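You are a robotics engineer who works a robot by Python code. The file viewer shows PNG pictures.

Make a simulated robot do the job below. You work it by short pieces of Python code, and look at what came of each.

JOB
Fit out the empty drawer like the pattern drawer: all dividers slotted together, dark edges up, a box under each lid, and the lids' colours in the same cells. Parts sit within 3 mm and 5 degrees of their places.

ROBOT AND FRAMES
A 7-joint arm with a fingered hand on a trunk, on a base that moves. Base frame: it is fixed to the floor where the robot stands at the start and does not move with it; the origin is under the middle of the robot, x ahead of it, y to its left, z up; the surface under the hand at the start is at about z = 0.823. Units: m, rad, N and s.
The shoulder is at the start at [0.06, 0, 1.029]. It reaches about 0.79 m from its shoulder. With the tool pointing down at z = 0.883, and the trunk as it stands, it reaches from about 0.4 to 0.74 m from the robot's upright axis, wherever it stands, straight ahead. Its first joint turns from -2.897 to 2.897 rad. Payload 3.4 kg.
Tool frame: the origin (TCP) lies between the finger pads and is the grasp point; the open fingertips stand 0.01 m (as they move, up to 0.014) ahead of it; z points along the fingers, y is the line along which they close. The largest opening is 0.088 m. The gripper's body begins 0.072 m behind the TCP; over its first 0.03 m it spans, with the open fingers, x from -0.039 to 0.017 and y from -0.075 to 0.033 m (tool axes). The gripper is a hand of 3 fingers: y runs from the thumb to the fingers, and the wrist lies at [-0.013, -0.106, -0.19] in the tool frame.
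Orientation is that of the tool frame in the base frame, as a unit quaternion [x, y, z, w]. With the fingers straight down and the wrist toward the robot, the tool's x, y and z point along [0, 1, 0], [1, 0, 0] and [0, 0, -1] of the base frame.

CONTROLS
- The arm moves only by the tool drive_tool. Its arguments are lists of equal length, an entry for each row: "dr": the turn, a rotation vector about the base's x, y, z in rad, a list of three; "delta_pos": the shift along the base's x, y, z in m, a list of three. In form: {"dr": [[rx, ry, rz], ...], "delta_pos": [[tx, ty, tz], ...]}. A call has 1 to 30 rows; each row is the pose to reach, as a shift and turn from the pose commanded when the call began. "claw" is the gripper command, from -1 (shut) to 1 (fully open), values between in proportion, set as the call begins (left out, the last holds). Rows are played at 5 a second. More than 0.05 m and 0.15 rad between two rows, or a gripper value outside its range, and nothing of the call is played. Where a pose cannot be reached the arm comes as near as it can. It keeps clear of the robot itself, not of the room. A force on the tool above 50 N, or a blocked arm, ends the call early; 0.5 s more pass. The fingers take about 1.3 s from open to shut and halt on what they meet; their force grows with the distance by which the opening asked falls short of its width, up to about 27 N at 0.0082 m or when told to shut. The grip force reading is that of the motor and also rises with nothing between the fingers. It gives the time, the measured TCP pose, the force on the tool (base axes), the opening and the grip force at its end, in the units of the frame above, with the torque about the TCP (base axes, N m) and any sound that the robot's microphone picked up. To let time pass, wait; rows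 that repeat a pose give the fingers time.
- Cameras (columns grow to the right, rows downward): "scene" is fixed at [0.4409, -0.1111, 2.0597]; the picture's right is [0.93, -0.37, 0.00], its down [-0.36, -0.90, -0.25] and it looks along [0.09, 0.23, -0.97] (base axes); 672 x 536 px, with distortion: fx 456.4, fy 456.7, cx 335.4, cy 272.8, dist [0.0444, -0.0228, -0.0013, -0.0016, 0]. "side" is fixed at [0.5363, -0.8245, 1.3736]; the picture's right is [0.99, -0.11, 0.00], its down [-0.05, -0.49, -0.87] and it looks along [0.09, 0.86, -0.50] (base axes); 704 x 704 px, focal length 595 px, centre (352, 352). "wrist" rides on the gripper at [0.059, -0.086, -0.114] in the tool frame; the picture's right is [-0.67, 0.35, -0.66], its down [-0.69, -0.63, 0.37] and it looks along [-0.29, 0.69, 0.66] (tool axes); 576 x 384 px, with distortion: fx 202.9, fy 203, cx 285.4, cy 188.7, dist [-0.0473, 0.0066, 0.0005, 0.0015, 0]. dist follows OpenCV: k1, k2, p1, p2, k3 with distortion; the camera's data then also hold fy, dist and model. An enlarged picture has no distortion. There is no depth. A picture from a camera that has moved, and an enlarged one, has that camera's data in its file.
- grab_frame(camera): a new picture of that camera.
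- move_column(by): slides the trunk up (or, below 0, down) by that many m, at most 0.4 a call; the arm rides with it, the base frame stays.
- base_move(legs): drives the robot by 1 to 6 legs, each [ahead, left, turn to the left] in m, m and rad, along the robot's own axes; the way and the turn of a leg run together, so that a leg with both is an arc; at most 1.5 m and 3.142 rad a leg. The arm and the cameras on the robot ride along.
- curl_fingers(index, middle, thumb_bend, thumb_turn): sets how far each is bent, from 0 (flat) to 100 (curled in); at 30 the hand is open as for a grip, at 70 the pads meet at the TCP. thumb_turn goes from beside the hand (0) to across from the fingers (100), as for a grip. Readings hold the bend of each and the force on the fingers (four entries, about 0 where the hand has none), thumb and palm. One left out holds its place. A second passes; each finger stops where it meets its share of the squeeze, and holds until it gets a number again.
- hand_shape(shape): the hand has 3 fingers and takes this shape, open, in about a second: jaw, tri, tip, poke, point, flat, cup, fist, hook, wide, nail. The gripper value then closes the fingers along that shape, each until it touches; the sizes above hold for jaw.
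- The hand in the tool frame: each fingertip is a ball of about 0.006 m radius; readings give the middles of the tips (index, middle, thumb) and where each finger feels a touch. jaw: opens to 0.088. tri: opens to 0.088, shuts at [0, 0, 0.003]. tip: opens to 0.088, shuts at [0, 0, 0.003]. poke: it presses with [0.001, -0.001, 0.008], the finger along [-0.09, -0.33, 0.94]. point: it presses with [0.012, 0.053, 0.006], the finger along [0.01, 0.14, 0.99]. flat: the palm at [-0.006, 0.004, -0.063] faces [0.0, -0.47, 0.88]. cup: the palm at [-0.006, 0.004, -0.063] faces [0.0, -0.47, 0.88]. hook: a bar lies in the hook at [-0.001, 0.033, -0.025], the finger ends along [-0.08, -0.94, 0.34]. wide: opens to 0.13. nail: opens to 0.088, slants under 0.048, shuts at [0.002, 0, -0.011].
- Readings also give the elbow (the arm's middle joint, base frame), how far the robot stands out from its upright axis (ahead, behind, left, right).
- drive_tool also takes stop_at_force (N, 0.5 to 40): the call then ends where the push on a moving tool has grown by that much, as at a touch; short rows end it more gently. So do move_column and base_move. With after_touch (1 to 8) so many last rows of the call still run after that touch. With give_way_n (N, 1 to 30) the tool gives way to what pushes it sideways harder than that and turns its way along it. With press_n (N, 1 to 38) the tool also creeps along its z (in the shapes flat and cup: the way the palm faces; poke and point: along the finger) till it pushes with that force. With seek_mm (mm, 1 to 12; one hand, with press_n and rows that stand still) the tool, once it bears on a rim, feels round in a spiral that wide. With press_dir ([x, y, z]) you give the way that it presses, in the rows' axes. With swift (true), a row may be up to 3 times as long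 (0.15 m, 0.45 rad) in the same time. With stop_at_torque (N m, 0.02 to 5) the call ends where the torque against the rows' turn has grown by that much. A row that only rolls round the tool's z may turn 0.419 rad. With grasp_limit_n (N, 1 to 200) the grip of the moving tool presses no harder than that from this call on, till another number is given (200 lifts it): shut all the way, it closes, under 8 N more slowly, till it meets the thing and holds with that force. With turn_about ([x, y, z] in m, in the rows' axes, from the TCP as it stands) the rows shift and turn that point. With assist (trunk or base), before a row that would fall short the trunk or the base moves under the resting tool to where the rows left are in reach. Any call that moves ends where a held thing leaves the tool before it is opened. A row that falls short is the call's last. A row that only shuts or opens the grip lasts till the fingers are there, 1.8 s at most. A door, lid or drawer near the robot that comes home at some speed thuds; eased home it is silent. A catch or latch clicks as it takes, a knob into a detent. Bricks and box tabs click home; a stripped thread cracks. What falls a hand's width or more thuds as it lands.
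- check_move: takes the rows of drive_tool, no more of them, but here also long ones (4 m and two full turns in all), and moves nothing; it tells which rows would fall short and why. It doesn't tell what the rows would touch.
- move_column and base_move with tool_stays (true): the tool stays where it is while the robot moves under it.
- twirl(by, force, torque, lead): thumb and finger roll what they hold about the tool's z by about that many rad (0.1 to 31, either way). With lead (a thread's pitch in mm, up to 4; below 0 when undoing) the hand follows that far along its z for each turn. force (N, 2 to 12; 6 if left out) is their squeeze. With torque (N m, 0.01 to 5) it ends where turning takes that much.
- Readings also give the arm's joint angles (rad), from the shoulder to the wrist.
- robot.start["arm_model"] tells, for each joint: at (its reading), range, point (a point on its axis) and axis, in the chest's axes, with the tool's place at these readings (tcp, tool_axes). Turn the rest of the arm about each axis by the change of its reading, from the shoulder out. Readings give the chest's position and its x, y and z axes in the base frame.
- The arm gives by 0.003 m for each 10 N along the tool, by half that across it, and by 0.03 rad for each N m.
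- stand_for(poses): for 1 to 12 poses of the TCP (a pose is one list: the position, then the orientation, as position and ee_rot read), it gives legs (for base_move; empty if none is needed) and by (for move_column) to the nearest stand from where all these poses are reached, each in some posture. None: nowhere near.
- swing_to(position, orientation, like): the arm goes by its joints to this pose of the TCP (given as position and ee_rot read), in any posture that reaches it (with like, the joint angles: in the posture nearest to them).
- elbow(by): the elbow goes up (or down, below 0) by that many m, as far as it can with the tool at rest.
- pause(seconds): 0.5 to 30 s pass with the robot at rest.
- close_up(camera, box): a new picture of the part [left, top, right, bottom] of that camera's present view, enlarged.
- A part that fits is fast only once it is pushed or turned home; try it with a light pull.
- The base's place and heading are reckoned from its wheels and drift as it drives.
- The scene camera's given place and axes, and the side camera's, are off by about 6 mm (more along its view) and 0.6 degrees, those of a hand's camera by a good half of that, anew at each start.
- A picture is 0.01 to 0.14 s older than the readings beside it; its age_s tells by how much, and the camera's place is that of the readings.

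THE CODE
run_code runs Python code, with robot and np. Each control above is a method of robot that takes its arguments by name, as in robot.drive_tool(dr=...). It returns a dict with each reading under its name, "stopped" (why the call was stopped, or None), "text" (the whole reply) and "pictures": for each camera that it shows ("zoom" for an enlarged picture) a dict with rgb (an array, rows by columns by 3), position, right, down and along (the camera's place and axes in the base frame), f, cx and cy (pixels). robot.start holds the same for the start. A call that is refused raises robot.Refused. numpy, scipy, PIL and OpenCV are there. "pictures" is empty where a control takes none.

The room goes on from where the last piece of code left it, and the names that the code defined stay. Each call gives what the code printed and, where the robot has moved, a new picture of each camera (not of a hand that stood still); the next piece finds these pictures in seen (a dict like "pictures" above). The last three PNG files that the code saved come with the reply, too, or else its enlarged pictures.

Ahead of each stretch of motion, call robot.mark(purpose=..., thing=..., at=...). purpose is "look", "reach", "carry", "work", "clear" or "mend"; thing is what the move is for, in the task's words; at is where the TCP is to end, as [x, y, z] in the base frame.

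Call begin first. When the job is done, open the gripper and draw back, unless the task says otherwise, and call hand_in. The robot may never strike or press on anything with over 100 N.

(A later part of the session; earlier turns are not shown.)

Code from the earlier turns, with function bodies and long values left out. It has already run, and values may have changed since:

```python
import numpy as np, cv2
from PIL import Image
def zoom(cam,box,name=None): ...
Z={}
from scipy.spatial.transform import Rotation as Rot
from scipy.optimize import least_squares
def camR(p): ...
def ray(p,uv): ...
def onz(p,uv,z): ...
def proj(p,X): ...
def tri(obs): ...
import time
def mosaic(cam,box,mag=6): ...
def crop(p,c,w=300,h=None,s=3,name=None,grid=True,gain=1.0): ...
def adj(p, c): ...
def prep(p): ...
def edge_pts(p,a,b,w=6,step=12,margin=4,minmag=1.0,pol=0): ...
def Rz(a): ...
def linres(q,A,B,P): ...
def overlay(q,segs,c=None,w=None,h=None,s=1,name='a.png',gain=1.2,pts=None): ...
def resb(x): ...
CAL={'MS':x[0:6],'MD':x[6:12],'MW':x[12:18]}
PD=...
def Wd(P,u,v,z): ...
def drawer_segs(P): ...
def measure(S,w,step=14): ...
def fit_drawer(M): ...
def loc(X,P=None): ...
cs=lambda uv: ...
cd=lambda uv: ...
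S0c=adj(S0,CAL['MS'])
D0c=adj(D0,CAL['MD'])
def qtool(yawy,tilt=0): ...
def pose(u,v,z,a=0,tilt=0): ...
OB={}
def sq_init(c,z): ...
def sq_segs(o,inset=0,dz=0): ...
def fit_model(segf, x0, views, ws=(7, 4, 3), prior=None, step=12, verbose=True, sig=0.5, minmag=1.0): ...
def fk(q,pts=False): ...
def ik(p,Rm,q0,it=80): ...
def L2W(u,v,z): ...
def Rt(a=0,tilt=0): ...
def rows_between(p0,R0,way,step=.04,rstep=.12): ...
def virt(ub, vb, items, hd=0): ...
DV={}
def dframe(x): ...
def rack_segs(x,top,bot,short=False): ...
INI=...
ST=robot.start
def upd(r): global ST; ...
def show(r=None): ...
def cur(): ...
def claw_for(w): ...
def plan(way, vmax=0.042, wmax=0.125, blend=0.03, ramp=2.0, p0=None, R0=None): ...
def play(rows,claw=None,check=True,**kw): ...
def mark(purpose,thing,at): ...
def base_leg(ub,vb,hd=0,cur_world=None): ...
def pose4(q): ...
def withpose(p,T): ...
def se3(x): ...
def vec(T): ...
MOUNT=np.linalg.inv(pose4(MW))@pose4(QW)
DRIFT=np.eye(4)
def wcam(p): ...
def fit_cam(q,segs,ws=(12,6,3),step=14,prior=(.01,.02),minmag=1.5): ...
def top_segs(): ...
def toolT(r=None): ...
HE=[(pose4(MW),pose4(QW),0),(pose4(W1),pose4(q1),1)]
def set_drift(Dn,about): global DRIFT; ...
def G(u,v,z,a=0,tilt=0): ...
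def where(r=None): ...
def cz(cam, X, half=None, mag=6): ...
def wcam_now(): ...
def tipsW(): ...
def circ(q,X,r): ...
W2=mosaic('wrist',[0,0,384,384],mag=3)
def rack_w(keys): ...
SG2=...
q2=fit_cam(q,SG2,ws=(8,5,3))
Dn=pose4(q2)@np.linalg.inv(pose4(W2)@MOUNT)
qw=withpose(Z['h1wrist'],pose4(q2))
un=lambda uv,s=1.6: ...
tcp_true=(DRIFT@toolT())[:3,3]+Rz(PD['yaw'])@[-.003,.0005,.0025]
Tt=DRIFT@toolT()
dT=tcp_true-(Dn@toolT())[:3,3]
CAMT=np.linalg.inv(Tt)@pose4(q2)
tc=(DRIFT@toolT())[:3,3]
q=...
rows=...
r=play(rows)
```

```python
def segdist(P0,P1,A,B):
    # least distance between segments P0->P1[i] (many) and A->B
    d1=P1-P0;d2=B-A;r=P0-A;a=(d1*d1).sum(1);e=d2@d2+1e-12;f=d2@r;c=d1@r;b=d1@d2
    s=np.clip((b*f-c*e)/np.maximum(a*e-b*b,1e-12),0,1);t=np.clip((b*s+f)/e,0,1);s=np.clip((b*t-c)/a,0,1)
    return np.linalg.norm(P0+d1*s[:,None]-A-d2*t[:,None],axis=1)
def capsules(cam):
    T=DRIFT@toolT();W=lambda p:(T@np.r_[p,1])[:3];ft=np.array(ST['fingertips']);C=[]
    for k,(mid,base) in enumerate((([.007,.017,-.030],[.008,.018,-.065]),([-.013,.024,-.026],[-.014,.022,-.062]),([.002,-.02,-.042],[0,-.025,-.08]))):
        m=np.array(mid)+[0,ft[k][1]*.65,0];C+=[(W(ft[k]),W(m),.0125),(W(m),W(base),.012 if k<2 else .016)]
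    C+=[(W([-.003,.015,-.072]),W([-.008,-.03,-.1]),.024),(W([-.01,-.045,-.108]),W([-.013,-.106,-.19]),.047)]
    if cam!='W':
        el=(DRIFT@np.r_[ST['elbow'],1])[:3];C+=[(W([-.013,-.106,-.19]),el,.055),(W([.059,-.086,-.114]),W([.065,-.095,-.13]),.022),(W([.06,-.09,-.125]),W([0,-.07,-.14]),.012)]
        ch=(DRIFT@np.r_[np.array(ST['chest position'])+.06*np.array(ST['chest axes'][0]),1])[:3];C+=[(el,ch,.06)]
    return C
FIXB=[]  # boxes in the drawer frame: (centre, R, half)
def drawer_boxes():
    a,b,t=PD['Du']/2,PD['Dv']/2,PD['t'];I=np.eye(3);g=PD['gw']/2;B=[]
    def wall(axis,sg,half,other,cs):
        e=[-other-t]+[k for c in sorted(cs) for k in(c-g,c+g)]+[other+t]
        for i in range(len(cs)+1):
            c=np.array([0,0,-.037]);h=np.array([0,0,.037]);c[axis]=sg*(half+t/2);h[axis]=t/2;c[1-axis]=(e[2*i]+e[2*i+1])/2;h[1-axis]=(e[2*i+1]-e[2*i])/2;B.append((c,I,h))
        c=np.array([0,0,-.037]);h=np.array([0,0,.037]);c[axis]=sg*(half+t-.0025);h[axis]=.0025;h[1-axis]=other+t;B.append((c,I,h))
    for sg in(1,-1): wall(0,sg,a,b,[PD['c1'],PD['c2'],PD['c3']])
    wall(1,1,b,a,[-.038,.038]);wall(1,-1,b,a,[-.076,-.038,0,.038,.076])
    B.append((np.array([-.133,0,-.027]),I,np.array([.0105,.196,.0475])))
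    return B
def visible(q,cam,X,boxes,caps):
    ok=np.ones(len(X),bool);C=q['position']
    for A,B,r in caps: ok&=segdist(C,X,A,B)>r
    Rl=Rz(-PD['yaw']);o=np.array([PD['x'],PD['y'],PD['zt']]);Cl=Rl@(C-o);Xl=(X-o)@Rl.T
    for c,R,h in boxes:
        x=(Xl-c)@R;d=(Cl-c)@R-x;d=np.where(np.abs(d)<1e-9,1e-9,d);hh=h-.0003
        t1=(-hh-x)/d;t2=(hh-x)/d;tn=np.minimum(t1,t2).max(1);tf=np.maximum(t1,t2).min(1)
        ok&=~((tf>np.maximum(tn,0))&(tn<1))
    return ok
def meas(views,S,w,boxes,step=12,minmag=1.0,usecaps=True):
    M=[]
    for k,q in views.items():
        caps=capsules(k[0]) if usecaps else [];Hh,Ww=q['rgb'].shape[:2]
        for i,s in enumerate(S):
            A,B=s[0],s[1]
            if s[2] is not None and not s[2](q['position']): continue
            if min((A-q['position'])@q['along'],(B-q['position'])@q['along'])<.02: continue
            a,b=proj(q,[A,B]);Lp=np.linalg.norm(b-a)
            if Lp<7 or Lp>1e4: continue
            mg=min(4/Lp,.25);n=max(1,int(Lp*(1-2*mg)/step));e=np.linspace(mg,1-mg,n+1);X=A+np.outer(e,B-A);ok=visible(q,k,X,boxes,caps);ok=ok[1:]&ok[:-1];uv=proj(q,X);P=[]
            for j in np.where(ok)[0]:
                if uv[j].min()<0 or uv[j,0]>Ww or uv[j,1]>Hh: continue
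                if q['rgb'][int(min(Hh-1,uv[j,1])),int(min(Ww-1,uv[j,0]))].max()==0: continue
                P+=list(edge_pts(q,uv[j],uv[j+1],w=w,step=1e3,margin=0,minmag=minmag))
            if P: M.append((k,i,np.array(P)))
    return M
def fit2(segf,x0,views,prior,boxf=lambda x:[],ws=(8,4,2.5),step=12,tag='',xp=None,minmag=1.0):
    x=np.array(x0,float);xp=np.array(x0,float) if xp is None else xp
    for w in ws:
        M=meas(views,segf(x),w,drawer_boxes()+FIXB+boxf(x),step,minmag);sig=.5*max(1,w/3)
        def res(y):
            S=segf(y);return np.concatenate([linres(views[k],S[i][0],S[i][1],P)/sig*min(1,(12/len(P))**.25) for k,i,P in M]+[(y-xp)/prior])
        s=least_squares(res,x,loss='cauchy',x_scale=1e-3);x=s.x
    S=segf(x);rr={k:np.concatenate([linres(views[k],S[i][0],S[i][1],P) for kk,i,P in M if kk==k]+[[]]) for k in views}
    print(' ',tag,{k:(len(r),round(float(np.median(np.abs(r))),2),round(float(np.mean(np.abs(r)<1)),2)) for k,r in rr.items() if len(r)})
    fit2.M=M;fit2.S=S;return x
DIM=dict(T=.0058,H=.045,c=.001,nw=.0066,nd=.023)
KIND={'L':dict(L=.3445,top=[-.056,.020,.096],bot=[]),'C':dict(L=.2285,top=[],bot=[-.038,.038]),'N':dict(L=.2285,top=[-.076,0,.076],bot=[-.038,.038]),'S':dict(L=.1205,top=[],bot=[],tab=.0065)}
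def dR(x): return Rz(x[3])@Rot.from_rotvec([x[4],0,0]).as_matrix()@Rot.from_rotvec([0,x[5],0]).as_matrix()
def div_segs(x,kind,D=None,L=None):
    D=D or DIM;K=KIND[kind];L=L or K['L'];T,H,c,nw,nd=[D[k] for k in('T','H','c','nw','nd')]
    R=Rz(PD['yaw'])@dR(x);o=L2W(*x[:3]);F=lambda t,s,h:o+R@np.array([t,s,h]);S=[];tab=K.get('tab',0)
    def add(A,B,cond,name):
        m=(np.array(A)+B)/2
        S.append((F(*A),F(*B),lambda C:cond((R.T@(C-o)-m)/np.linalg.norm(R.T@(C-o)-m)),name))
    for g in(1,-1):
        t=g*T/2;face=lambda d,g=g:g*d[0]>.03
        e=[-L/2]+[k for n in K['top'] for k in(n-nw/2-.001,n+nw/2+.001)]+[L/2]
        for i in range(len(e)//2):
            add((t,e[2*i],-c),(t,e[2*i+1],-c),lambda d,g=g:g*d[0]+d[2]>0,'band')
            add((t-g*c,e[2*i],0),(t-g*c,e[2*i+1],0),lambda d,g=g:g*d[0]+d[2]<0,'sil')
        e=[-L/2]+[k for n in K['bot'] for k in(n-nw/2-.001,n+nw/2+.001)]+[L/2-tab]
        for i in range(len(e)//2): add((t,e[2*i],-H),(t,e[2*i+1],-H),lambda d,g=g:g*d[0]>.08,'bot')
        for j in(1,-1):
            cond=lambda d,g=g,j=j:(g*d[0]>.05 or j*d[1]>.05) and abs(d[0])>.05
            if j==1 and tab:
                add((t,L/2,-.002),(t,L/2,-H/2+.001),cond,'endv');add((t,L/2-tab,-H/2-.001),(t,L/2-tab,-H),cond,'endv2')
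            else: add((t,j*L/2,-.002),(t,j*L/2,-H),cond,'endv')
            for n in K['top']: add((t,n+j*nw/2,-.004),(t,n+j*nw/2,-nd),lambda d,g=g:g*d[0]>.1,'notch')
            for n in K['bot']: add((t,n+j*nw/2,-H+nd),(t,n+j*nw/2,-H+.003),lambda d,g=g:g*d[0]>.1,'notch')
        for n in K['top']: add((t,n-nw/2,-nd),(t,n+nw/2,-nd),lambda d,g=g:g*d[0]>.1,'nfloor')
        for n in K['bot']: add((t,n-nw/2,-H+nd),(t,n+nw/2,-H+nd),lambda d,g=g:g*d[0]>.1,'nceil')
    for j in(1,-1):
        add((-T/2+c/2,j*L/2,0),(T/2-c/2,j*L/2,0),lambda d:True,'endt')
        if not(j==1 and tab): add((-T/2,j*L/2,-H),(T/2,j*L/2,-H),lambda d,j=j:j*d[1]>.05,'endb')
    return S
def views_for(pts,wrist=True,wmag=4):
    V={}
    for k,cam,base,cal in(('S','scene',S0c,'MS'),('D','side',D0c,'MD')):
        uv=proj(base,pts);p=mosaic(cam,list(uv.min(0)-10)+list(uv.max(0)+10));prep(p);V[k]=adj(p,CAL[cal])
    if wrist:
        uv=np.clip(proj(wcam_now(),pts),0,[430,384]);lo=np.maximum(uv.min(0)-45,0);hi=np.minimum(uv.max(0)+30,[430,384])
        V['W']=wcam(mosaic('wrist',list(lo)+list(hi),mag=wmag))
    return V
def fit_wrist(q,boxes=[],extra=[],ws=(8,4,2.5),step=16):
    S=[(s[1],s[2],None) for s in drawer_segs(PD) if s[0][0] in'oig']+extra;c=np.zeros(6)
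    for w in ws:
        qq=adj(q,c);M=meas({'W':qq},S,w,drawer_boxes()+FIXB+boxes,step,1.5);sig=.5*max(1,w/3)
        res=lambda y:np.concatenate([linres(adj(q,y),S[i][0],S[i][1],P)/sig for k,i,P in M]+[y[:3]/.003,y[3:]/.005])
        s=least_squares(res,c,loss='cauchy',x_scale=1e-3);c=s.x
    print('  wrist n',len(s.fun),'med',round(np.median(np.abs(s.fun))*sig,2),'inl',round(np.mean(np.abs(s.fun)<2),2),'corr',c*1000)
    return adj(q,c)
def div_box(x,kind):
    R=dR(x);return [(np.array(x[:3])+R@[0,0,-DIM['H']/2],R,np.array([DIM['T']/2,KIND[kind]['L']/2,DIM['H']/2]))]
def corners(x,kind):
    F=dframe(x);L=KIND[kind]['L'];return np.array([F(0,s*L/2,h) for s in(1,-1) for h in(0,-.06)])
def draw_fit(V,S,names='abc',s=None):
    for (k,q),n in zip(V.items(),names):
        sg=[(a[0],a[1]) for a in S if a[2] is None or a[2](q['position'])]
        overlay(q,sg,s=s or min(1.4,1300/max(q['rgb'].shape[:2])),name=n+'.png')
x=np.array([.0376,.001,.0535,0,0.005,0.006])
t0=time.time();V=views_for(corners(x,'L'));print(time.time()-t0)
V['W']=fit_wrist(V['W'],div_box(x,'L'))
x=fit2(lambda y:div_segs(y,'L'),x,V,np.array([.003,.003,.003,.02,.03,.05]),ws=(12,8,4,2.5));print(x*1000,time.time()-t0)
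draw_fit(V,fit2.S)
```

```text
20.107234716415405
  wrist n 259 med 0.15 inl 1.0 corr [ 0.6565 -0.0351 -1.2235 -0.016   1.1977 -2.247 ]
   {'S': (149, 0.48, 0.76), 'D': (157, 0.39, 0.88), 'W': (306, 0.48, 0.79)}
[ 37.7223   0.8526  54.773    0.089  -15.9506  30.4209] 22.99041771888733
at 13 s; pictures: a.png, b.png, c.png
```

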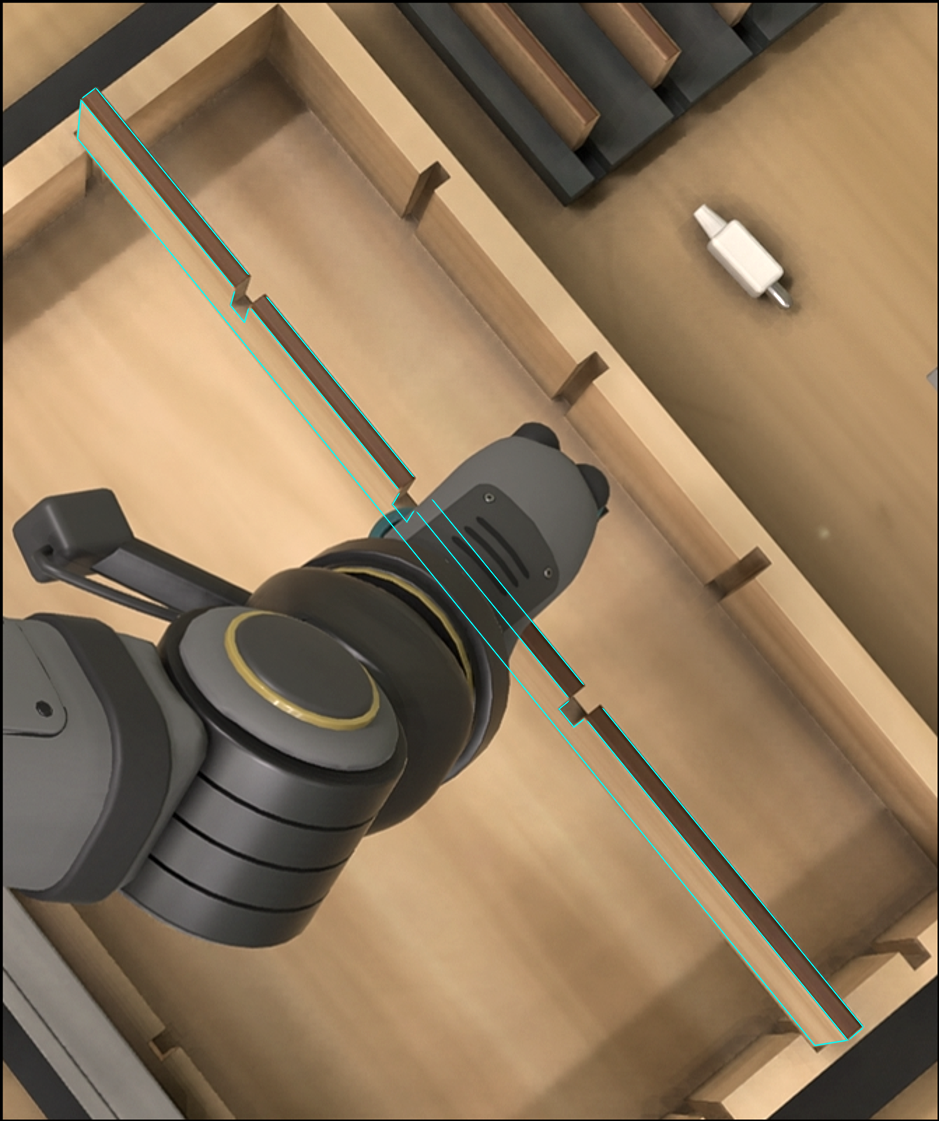

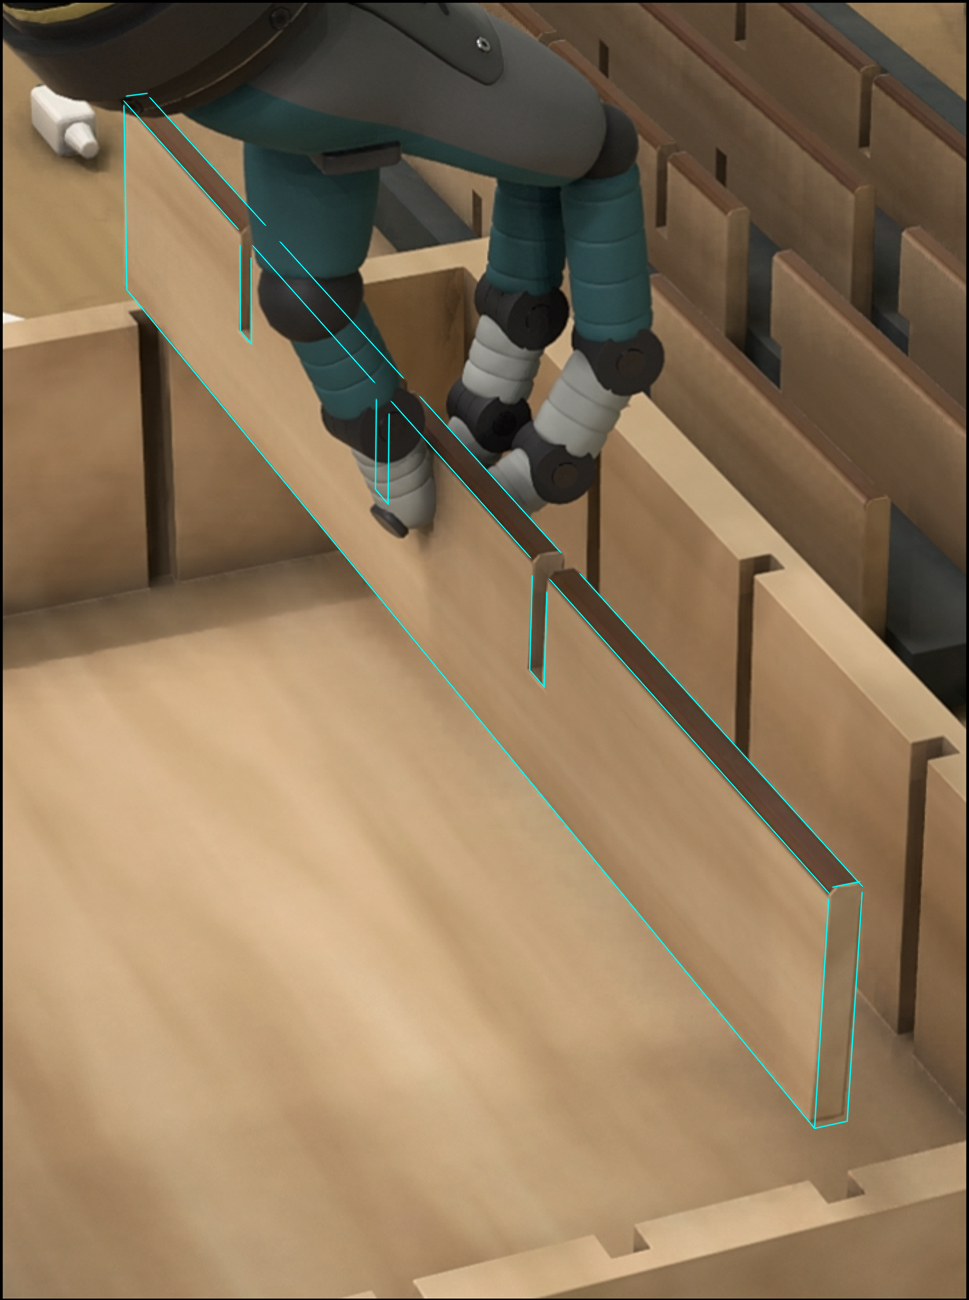

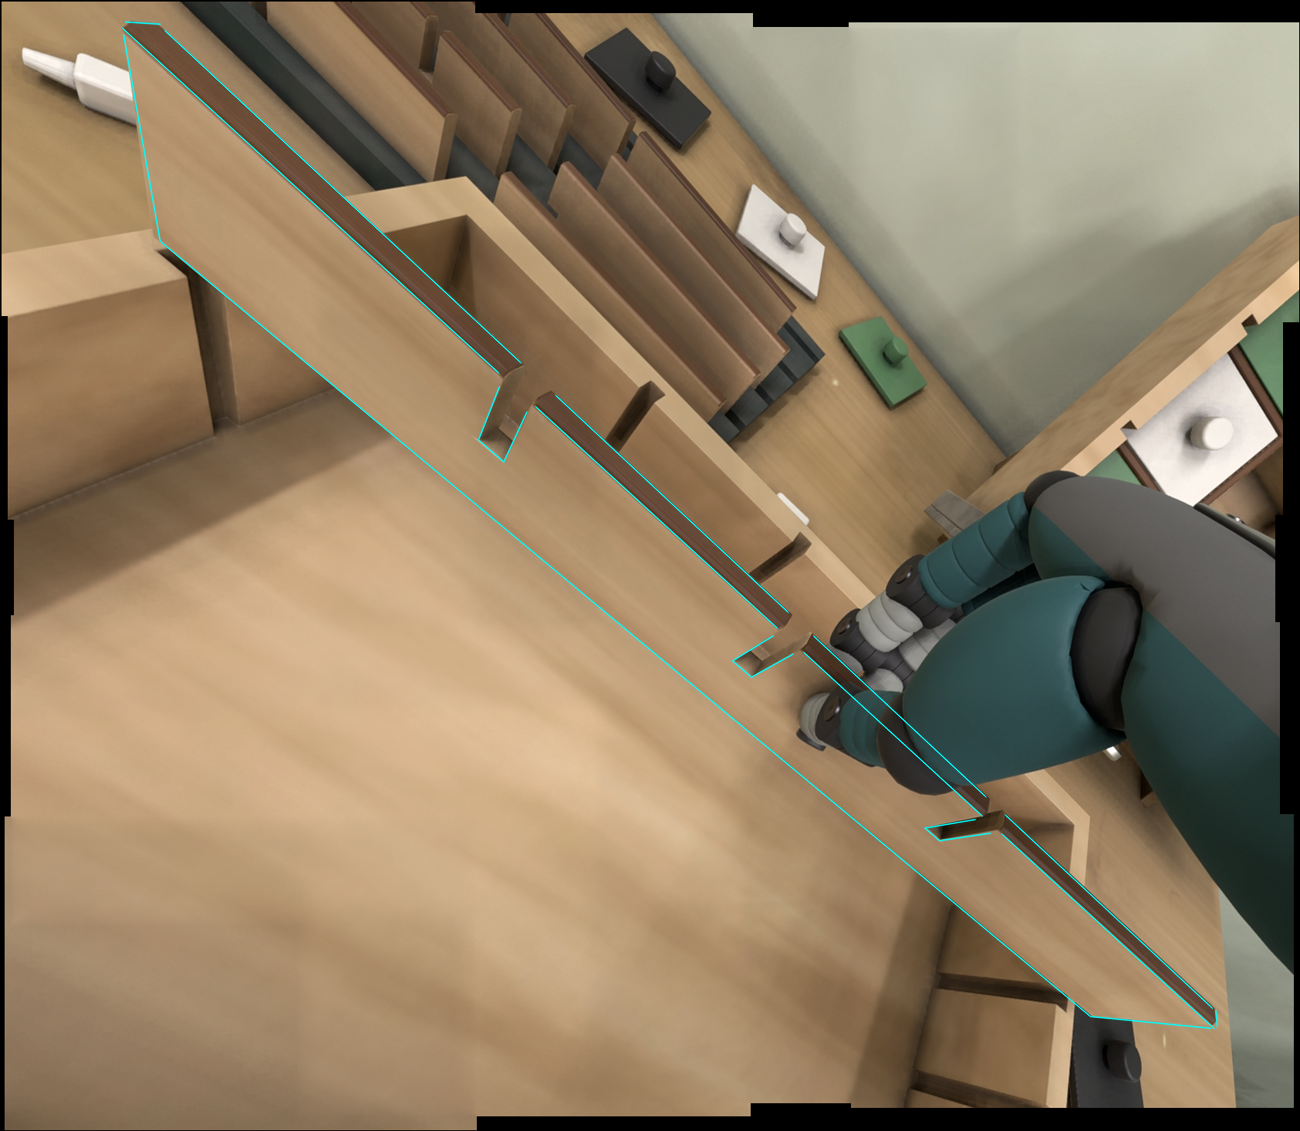

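```python
ks=['T','H','c','nw','nd']
def sf(y): return div_segs(y[:6],'L',dict(zip(ks,y[6:11])),y[11])
y0=np.r_[x,[DIM[k] for k in ks],.3445]
y=fit2(sf,y0,V,np.r_[.003,.003,.003,.02,.03,.05,[.001]*6],ws=(4,2.5,2));print(y*1000)
S=fit2.S
from collections import defaultdict
def resid_report(V,M,S):
    dd=defaultdict(list)
    for k,i,P in M:
        r=linres(V[k],S[i][0],S[i][1],P);dd[k].append('%s%d:%.1f(%d)'%(S[i][3] if len(S[i])>3 else '',i,np.median(r),len(r)))
    for k in dd: print(k,' '.join(dd[k]))
resid_report(V,fit2.M,S)
F=dframe(y[:6]);c=proj(V['D'],F(0,-.172,-.03))[0]
crop(V['D'],c,w=160,h=230,s=5,name='a.png',gain=1.3)
c=proj(V['W'],F(0,.165,-.035))[0];crop(V['W'],c,w=260,h=260,s=4,name='b.png',gain=1.2)
c=proj(V['W'],F(0,.096,-.01))[0];crop(V['W'],c,w=200,h=200,s=4,name='c.png',gain=1.2);
```

```text
{'S': (145, 0.09, 0.97), 'D': (159, 0.22, 0.99), 'W': (303, 0.31, 0.88)}
[ 37.9869   0.7452  54.5026  -0.7307 -16.4679  55.0436   6.0733  43.3323   1.0846   6.5518  22.1209 345.5301]
S band0:-0.2(23) band4:-0.1(12) band6:-0.0(13) band20:-0.0(23) band24:0.0(11) band26:0.1(13) bot28:0.1(43) endv29:-0.5(1) notch32:0.1(1) endv33:1.9(1) notch34:0.9(1) notch36:0.0(1) nfloor39:0.8(1) endt40:0.8(1)
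D band0:-0.1(24) band2:-0.1(5) endv13:0.4(12) band20:-0.4(24) band22:-0.3(7) bot28:0.0(64) endv29:-0.2(1) notch30:-0.5(4) endv33:-0.3(12) notch34:0.0(4) nfloor37:-0.2(1) endb43:-0.2(1)
W band4:0.8(31) band6:0.0(48) band22:0.4(2) band24:0.2(34) band26:-0.2(54) bot28:0.1(89) endv29:0.2(21) notch31:0.8(4) notch32:-0.2(5) notch35:0.8(4) notch36:-0.4(5) nfloor38:1.6(1) nfloor39:-0.0(2) endt40:0.1(3)
at 13 s; pictures: a.png, b.png, c.png
```

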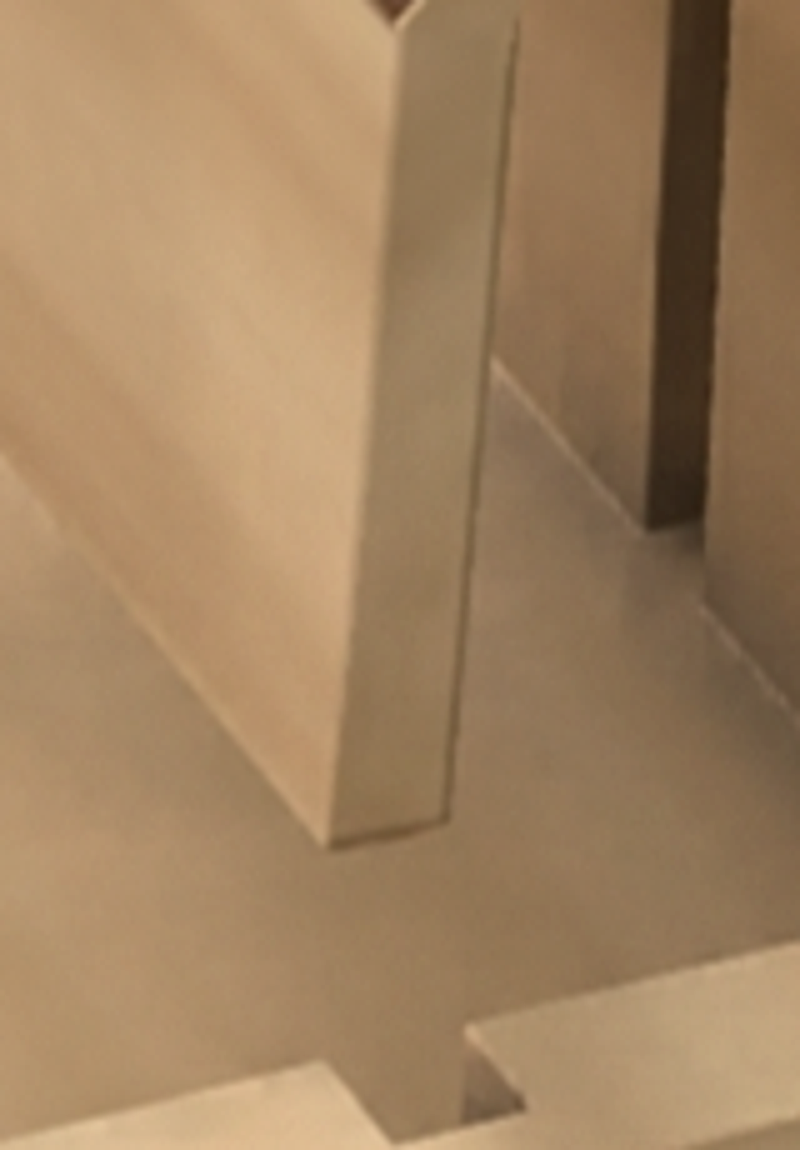

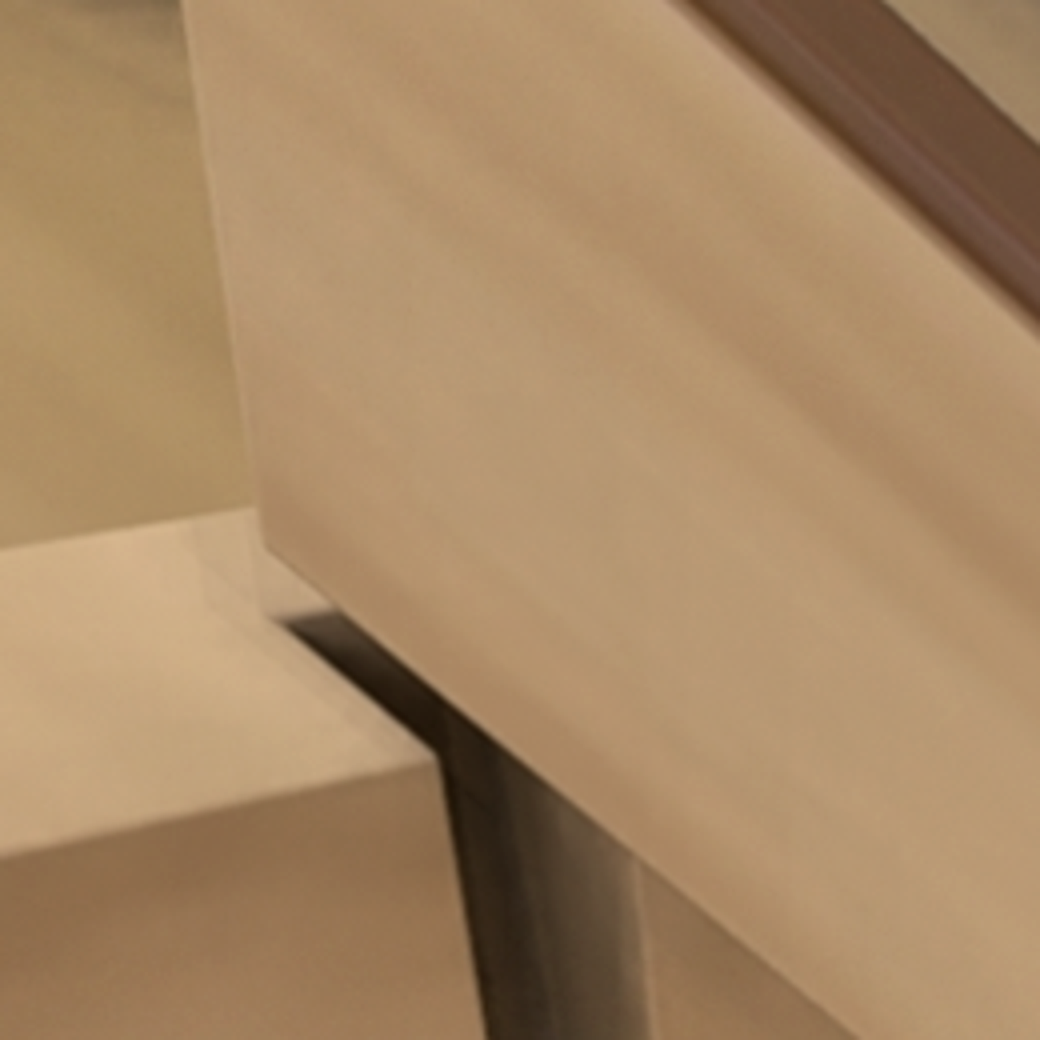

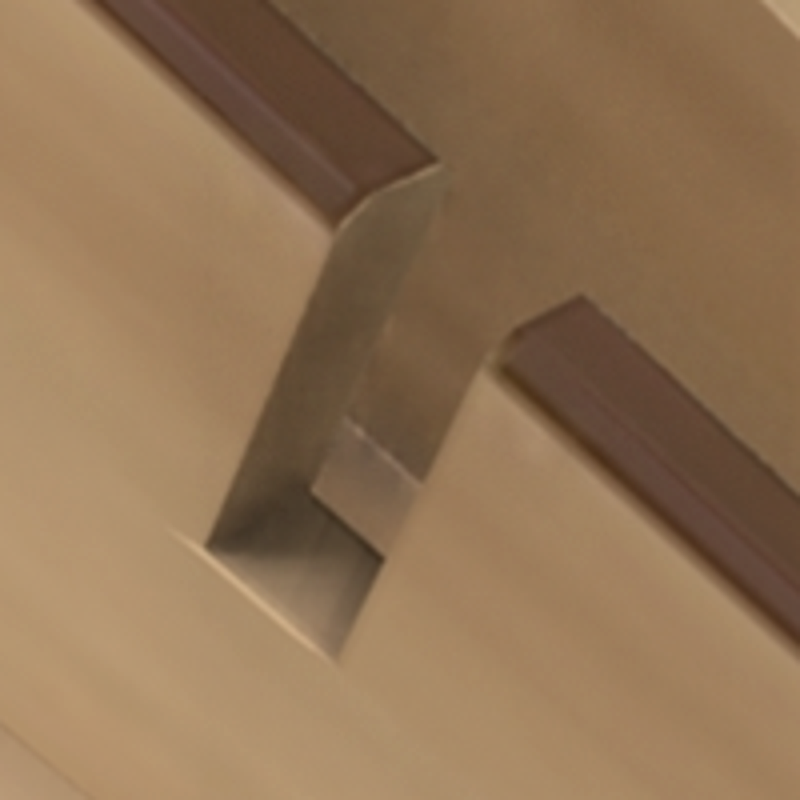

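```python
DIM.update(T=.0060,H=.0435,c=.00108,nw=.00655,nd=.0222);KIND['L']['L']=.3455;KIND['C']['L']=.2295;KIND['N']['L']=.2295;KIND['S']['L']=.1215
X=y[:6].copy()
def objT(x): T=np.eye(4);T[:3,:3]=Rz(PD['yaw'])@dR(x);T[:3,3]=L2W(*x[:3]);return T
def xof(T):
    R=Rz(-PD['yaw'])@T[:3,:3];a=Rot.from_matrix(R).as_euler('ZXY');return np.r_[loc(T[:3,3]),a]
def tool_for(xn,xg):
    # tool pose (reported frame) that takes the held thing from pose xn to pose xg
    Di=np.linalg.inv(DRIFT);T=Di@objT(xg)@np.linalg.inv(objT(xn))@DRIFT@toolT();return T[:3,3],Rot.from_matrix(T[:3,:3])
def feet(x,kind):
    F=dframe(x);L=KIND[kind]['L'];return np.array([loc(F(0,s*L/2,-DIM['H'])) for s in(1,-1)])*1000
def look_div(x,kind,ws=(7,4,2.5,2),draw=False,wrist=True):
    global V
    V=views_for(corners(x,kind),wrist=wrist)
    if wrist: V['W']=fit_wrist(V['W'],div_box(x,kind))
    x=fit2(lambda y:div_segs(y,kind),x,V,np.array([.003,.003,.003,.02,.03,.05]),ws=ws)
    print('  pose',np.round(x*1000,2),'\n  feet',np.round(feet(x,kind),2).tolist())
    if draw: draw_fit(V,fit2.S)
    return x
print(feet(X,'L'))
xg=np.array([.03797,-.0001,.0435+.0025,0,-.006,0])
mark('carry','long divider',G(.038,-.0025,-.03)[0])
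r=play(plan([tool_for(X,xg)],vmax=.006,wmax=.03));show();print(where())
X=look_div(xg,'L')
def endpics(x,kind,names='abc'):
    F=dframe(x);L=KIND[kind]['L'];out=[]
    for k,n in zip('SDW',names):
        if k not in V: continue
        ims=[]
        for s in(1,-1):
            c=proj(V[k],F(0,s*L/2,-DIM['H']*.8))[0];w=150 if k!='W' else 220
            ims.append(crop(V[k],c,w=w,h=w,s=600/w,gain=1.25)[0])
        out.append(np.concatenate(ims,1))
    Image.fromarray(np.concatenate(out,0)).save('a.png')
endpics(X,'L')
```

```text
[[  35.7194  172.7582    8.2297]
 [  35.467  -172.6948   13.9191]]
t 14.0 stop None pos [0.608, -0.0275, 0.9341] F [0.3, -0.2, -0.1] T [-0.03, 0.02, 0.01] open 0.0003 grip 26.4
(array([ 0.0399, -0.0028,  0.0373]), array([ 0.0124, -0.0532,  0.0023]))
  wrist n 161 med 0.16 inl 0.99 corr [-0.2906  1.1228 -0.2713  0.9052 -0.8011 -1.3172]
   {'S': (143, 0.1, 0.99), 'D': (137, 0.22, 0.93), 'W': (161, 0.65, 0.6)}
  pose [ 38.22  -3.23  45.99  -9.56 -24.14   2.23] 
  feet [[39.77, 168.41, -1.67], [36.46, -176.97, 6.68]]
at 14 s; pictures: scene, wrist, side, a.png
```

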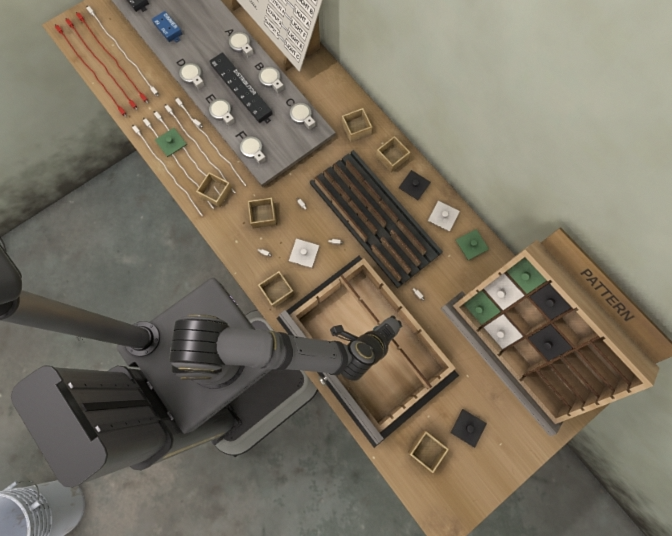

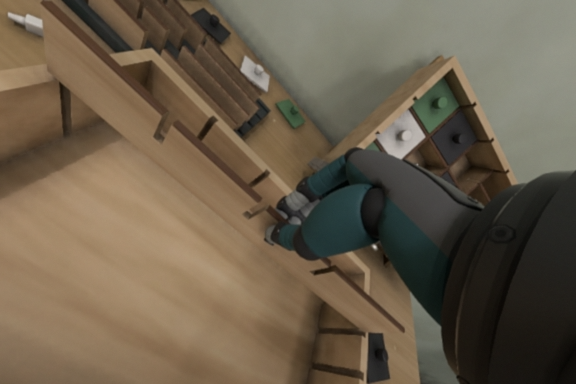

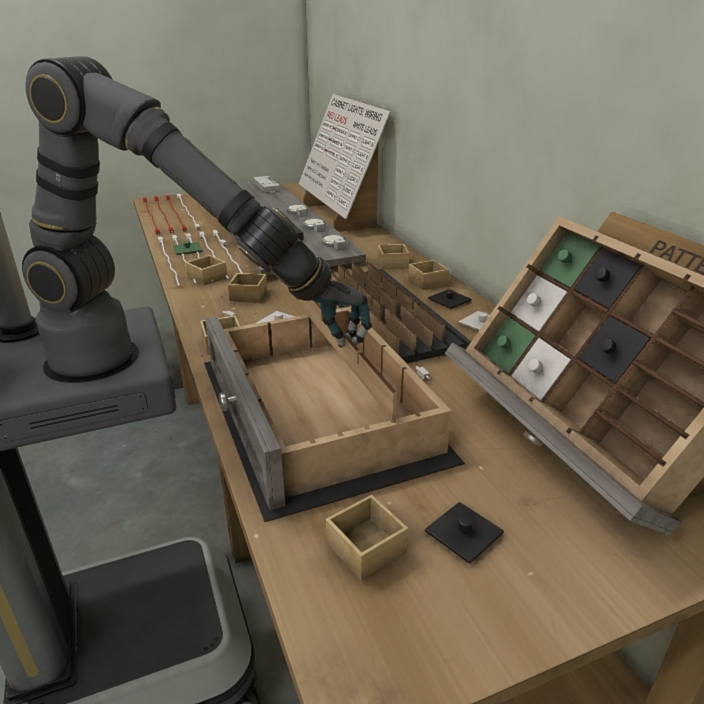

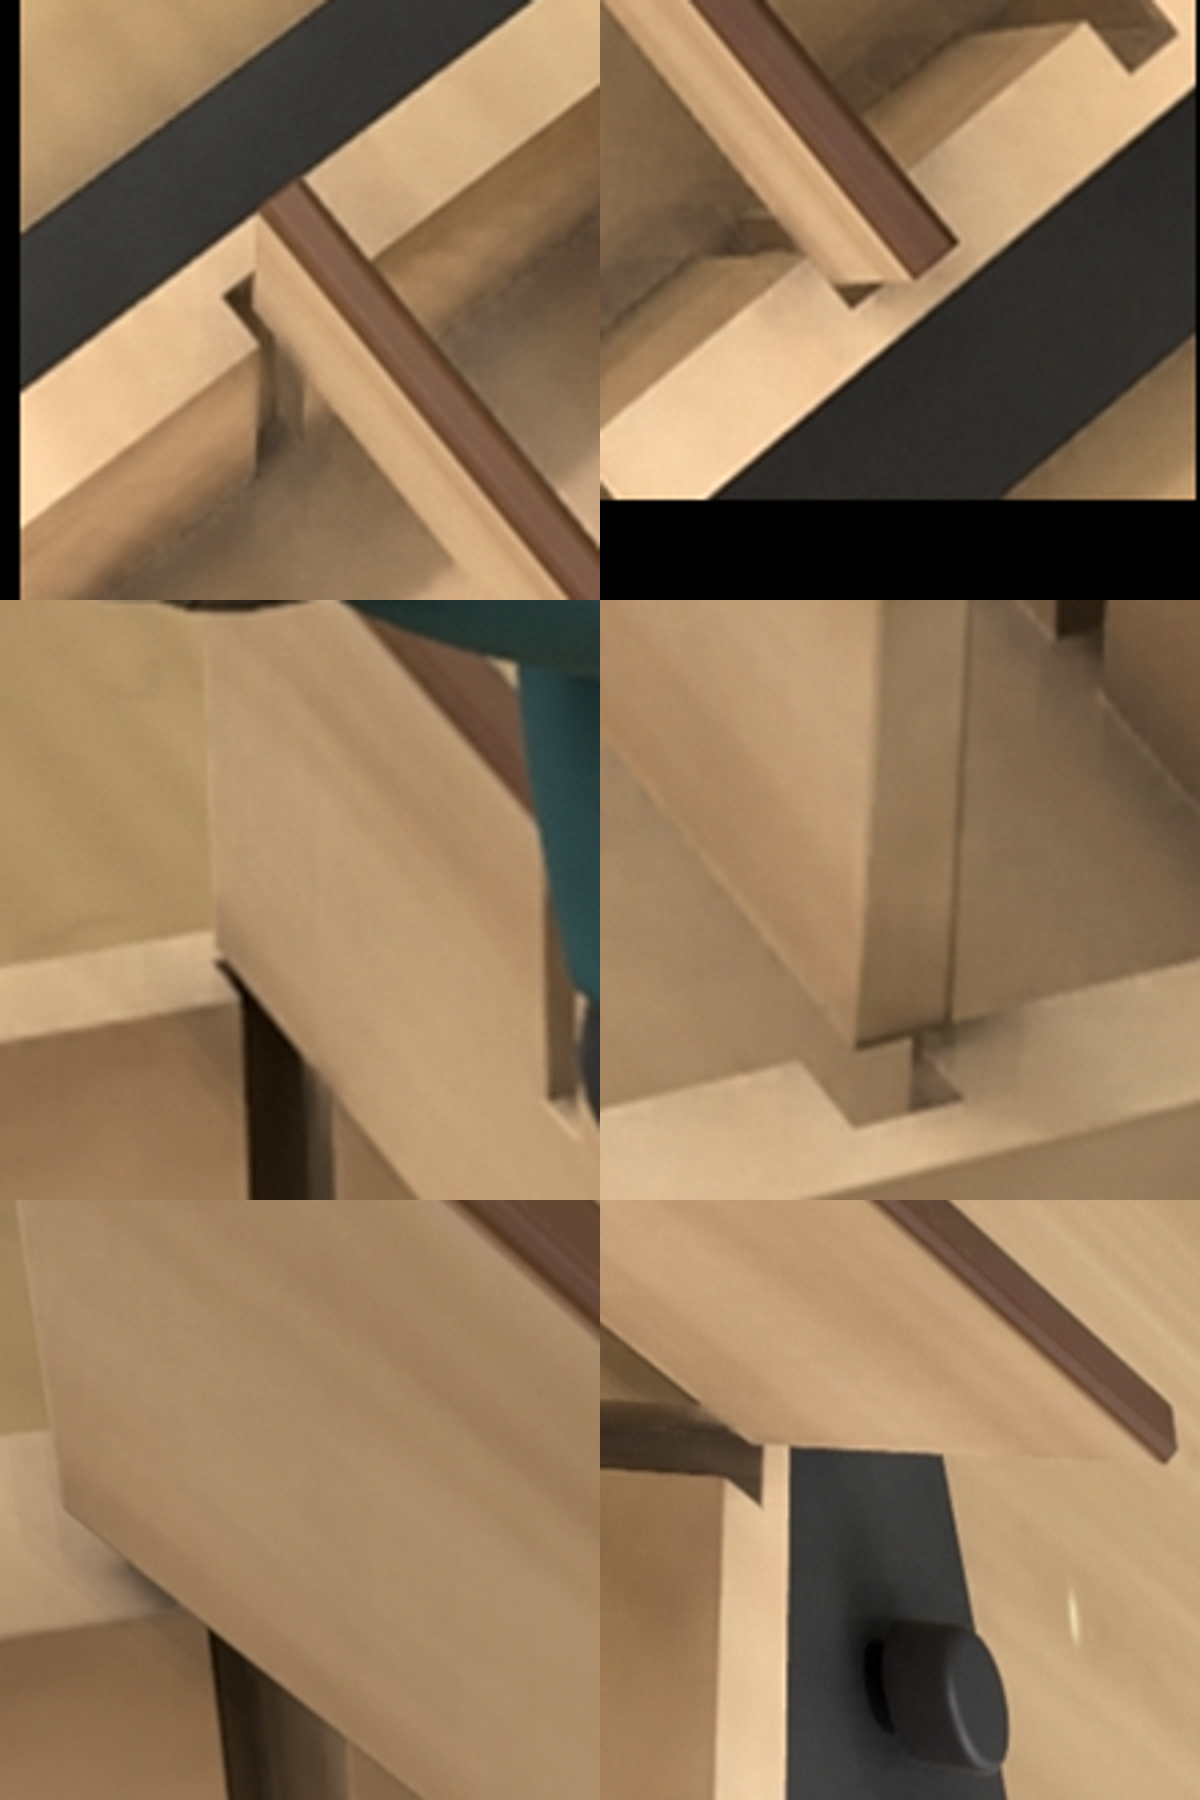

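```python
for x0 in (xg,xg+[0,0,.001,0,0,.03],xg+[0,0,.001,-.005,-.01,.05],xg+[0,-.001,0,.005,.01,-.03]):
    x=fit2(lambda y:div_segs(y,'L'),x0,V,np.array([.003,.003,.003,.02,.03,.05]),ws=(14,10,6,4,2.5,2));print(np.round(x*1000,2),np.round(feet(x,'L'),2).tolist())
draw_fit(V,fit2.S);resid_report(V,fit2.M,fit2.S)
print(ST['fingertips'],ST['touch'],ST['finger forces'])
```

```text
{'S': (147, 0.12, 0.98), 'D': (128, 0.24, 0.96), 'W': (174, 0.62, 0.65)}
[ 38.24   0.81  45.93  -9.87 -24.68   2.46] [[39.83, 172.42, -1.82], [36.42, -172.95, 6.71]]
   {'S': (147, 0.12, 0.98), 'D': (128, 0.24, 0.96), 'W': (174, 0.62, 0.65)}
[ 38.24   0.81  45.93  -9.87 -24.68   2.47] [[39.83, 172.42, -1.82], [36.42, -172.95, 6.71]]
   {'S': (147, 0.12, 0.98), 'D': (128, 0.24, 0.96), 'W': (174, 0.62, 0.65)}
[ 38.24   0.81  45.93  -9.87 -24.68   2.47] [[39.83, 172.42, -1.82], [36.42, -172.95, 6.71]]
   {'S': (143, 0.1, 1.0), 'D': (137, 0.24, 0.95), 'W': (159, 0.65, 0.6)}
[ 38.23  -3.53  45.98  -9.5  -24.     2.22] [[39.76, 168.12, -1.65], [36.48, -177.26, 6.64]]
S band0:-0.1(23) band2:-0.0(1) band4:0.0(13) band6:0.2(13) band20:0.0(23) band24:0.1(11) band26:0.1(13) bot28:-0.4(43) endv33:-0.3(1) nfloor37:0.2(1) nfloor39:-0.6(1)
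D band0:-0.2(24) band2:0.4(6) endv13:-0.3(11) band20:-0.3(24) band22:0.2(6) bot28:0.2(63) endv33:-1.4(1) nfloor37:0.1(1) endb43:1.1(1)
W band4:1.3(24) band6:-0.1(41) band24:0.2(33) band26:-1.2(30) bot28:-0.6(23) notch31:1.3(3) notch32:-0.0(3) nfloor38:0.6(1) endt40:-0.2(1)
[[0.0054, 0.005, 0.0035], [-0.008, 0.0066, 0.0036], [0.0002, -0.0059, 0.0025]] [[0.0048, 0.0026, 0.003], [-0.0081, 0.0026, 0.0029], [0.0013, -0.0033, 0.0034]] [17.7, 8.6, 0.0, 0.1, 26.4, 0.0]
at 14 s; pictures: a.png, b.png, c.png
```

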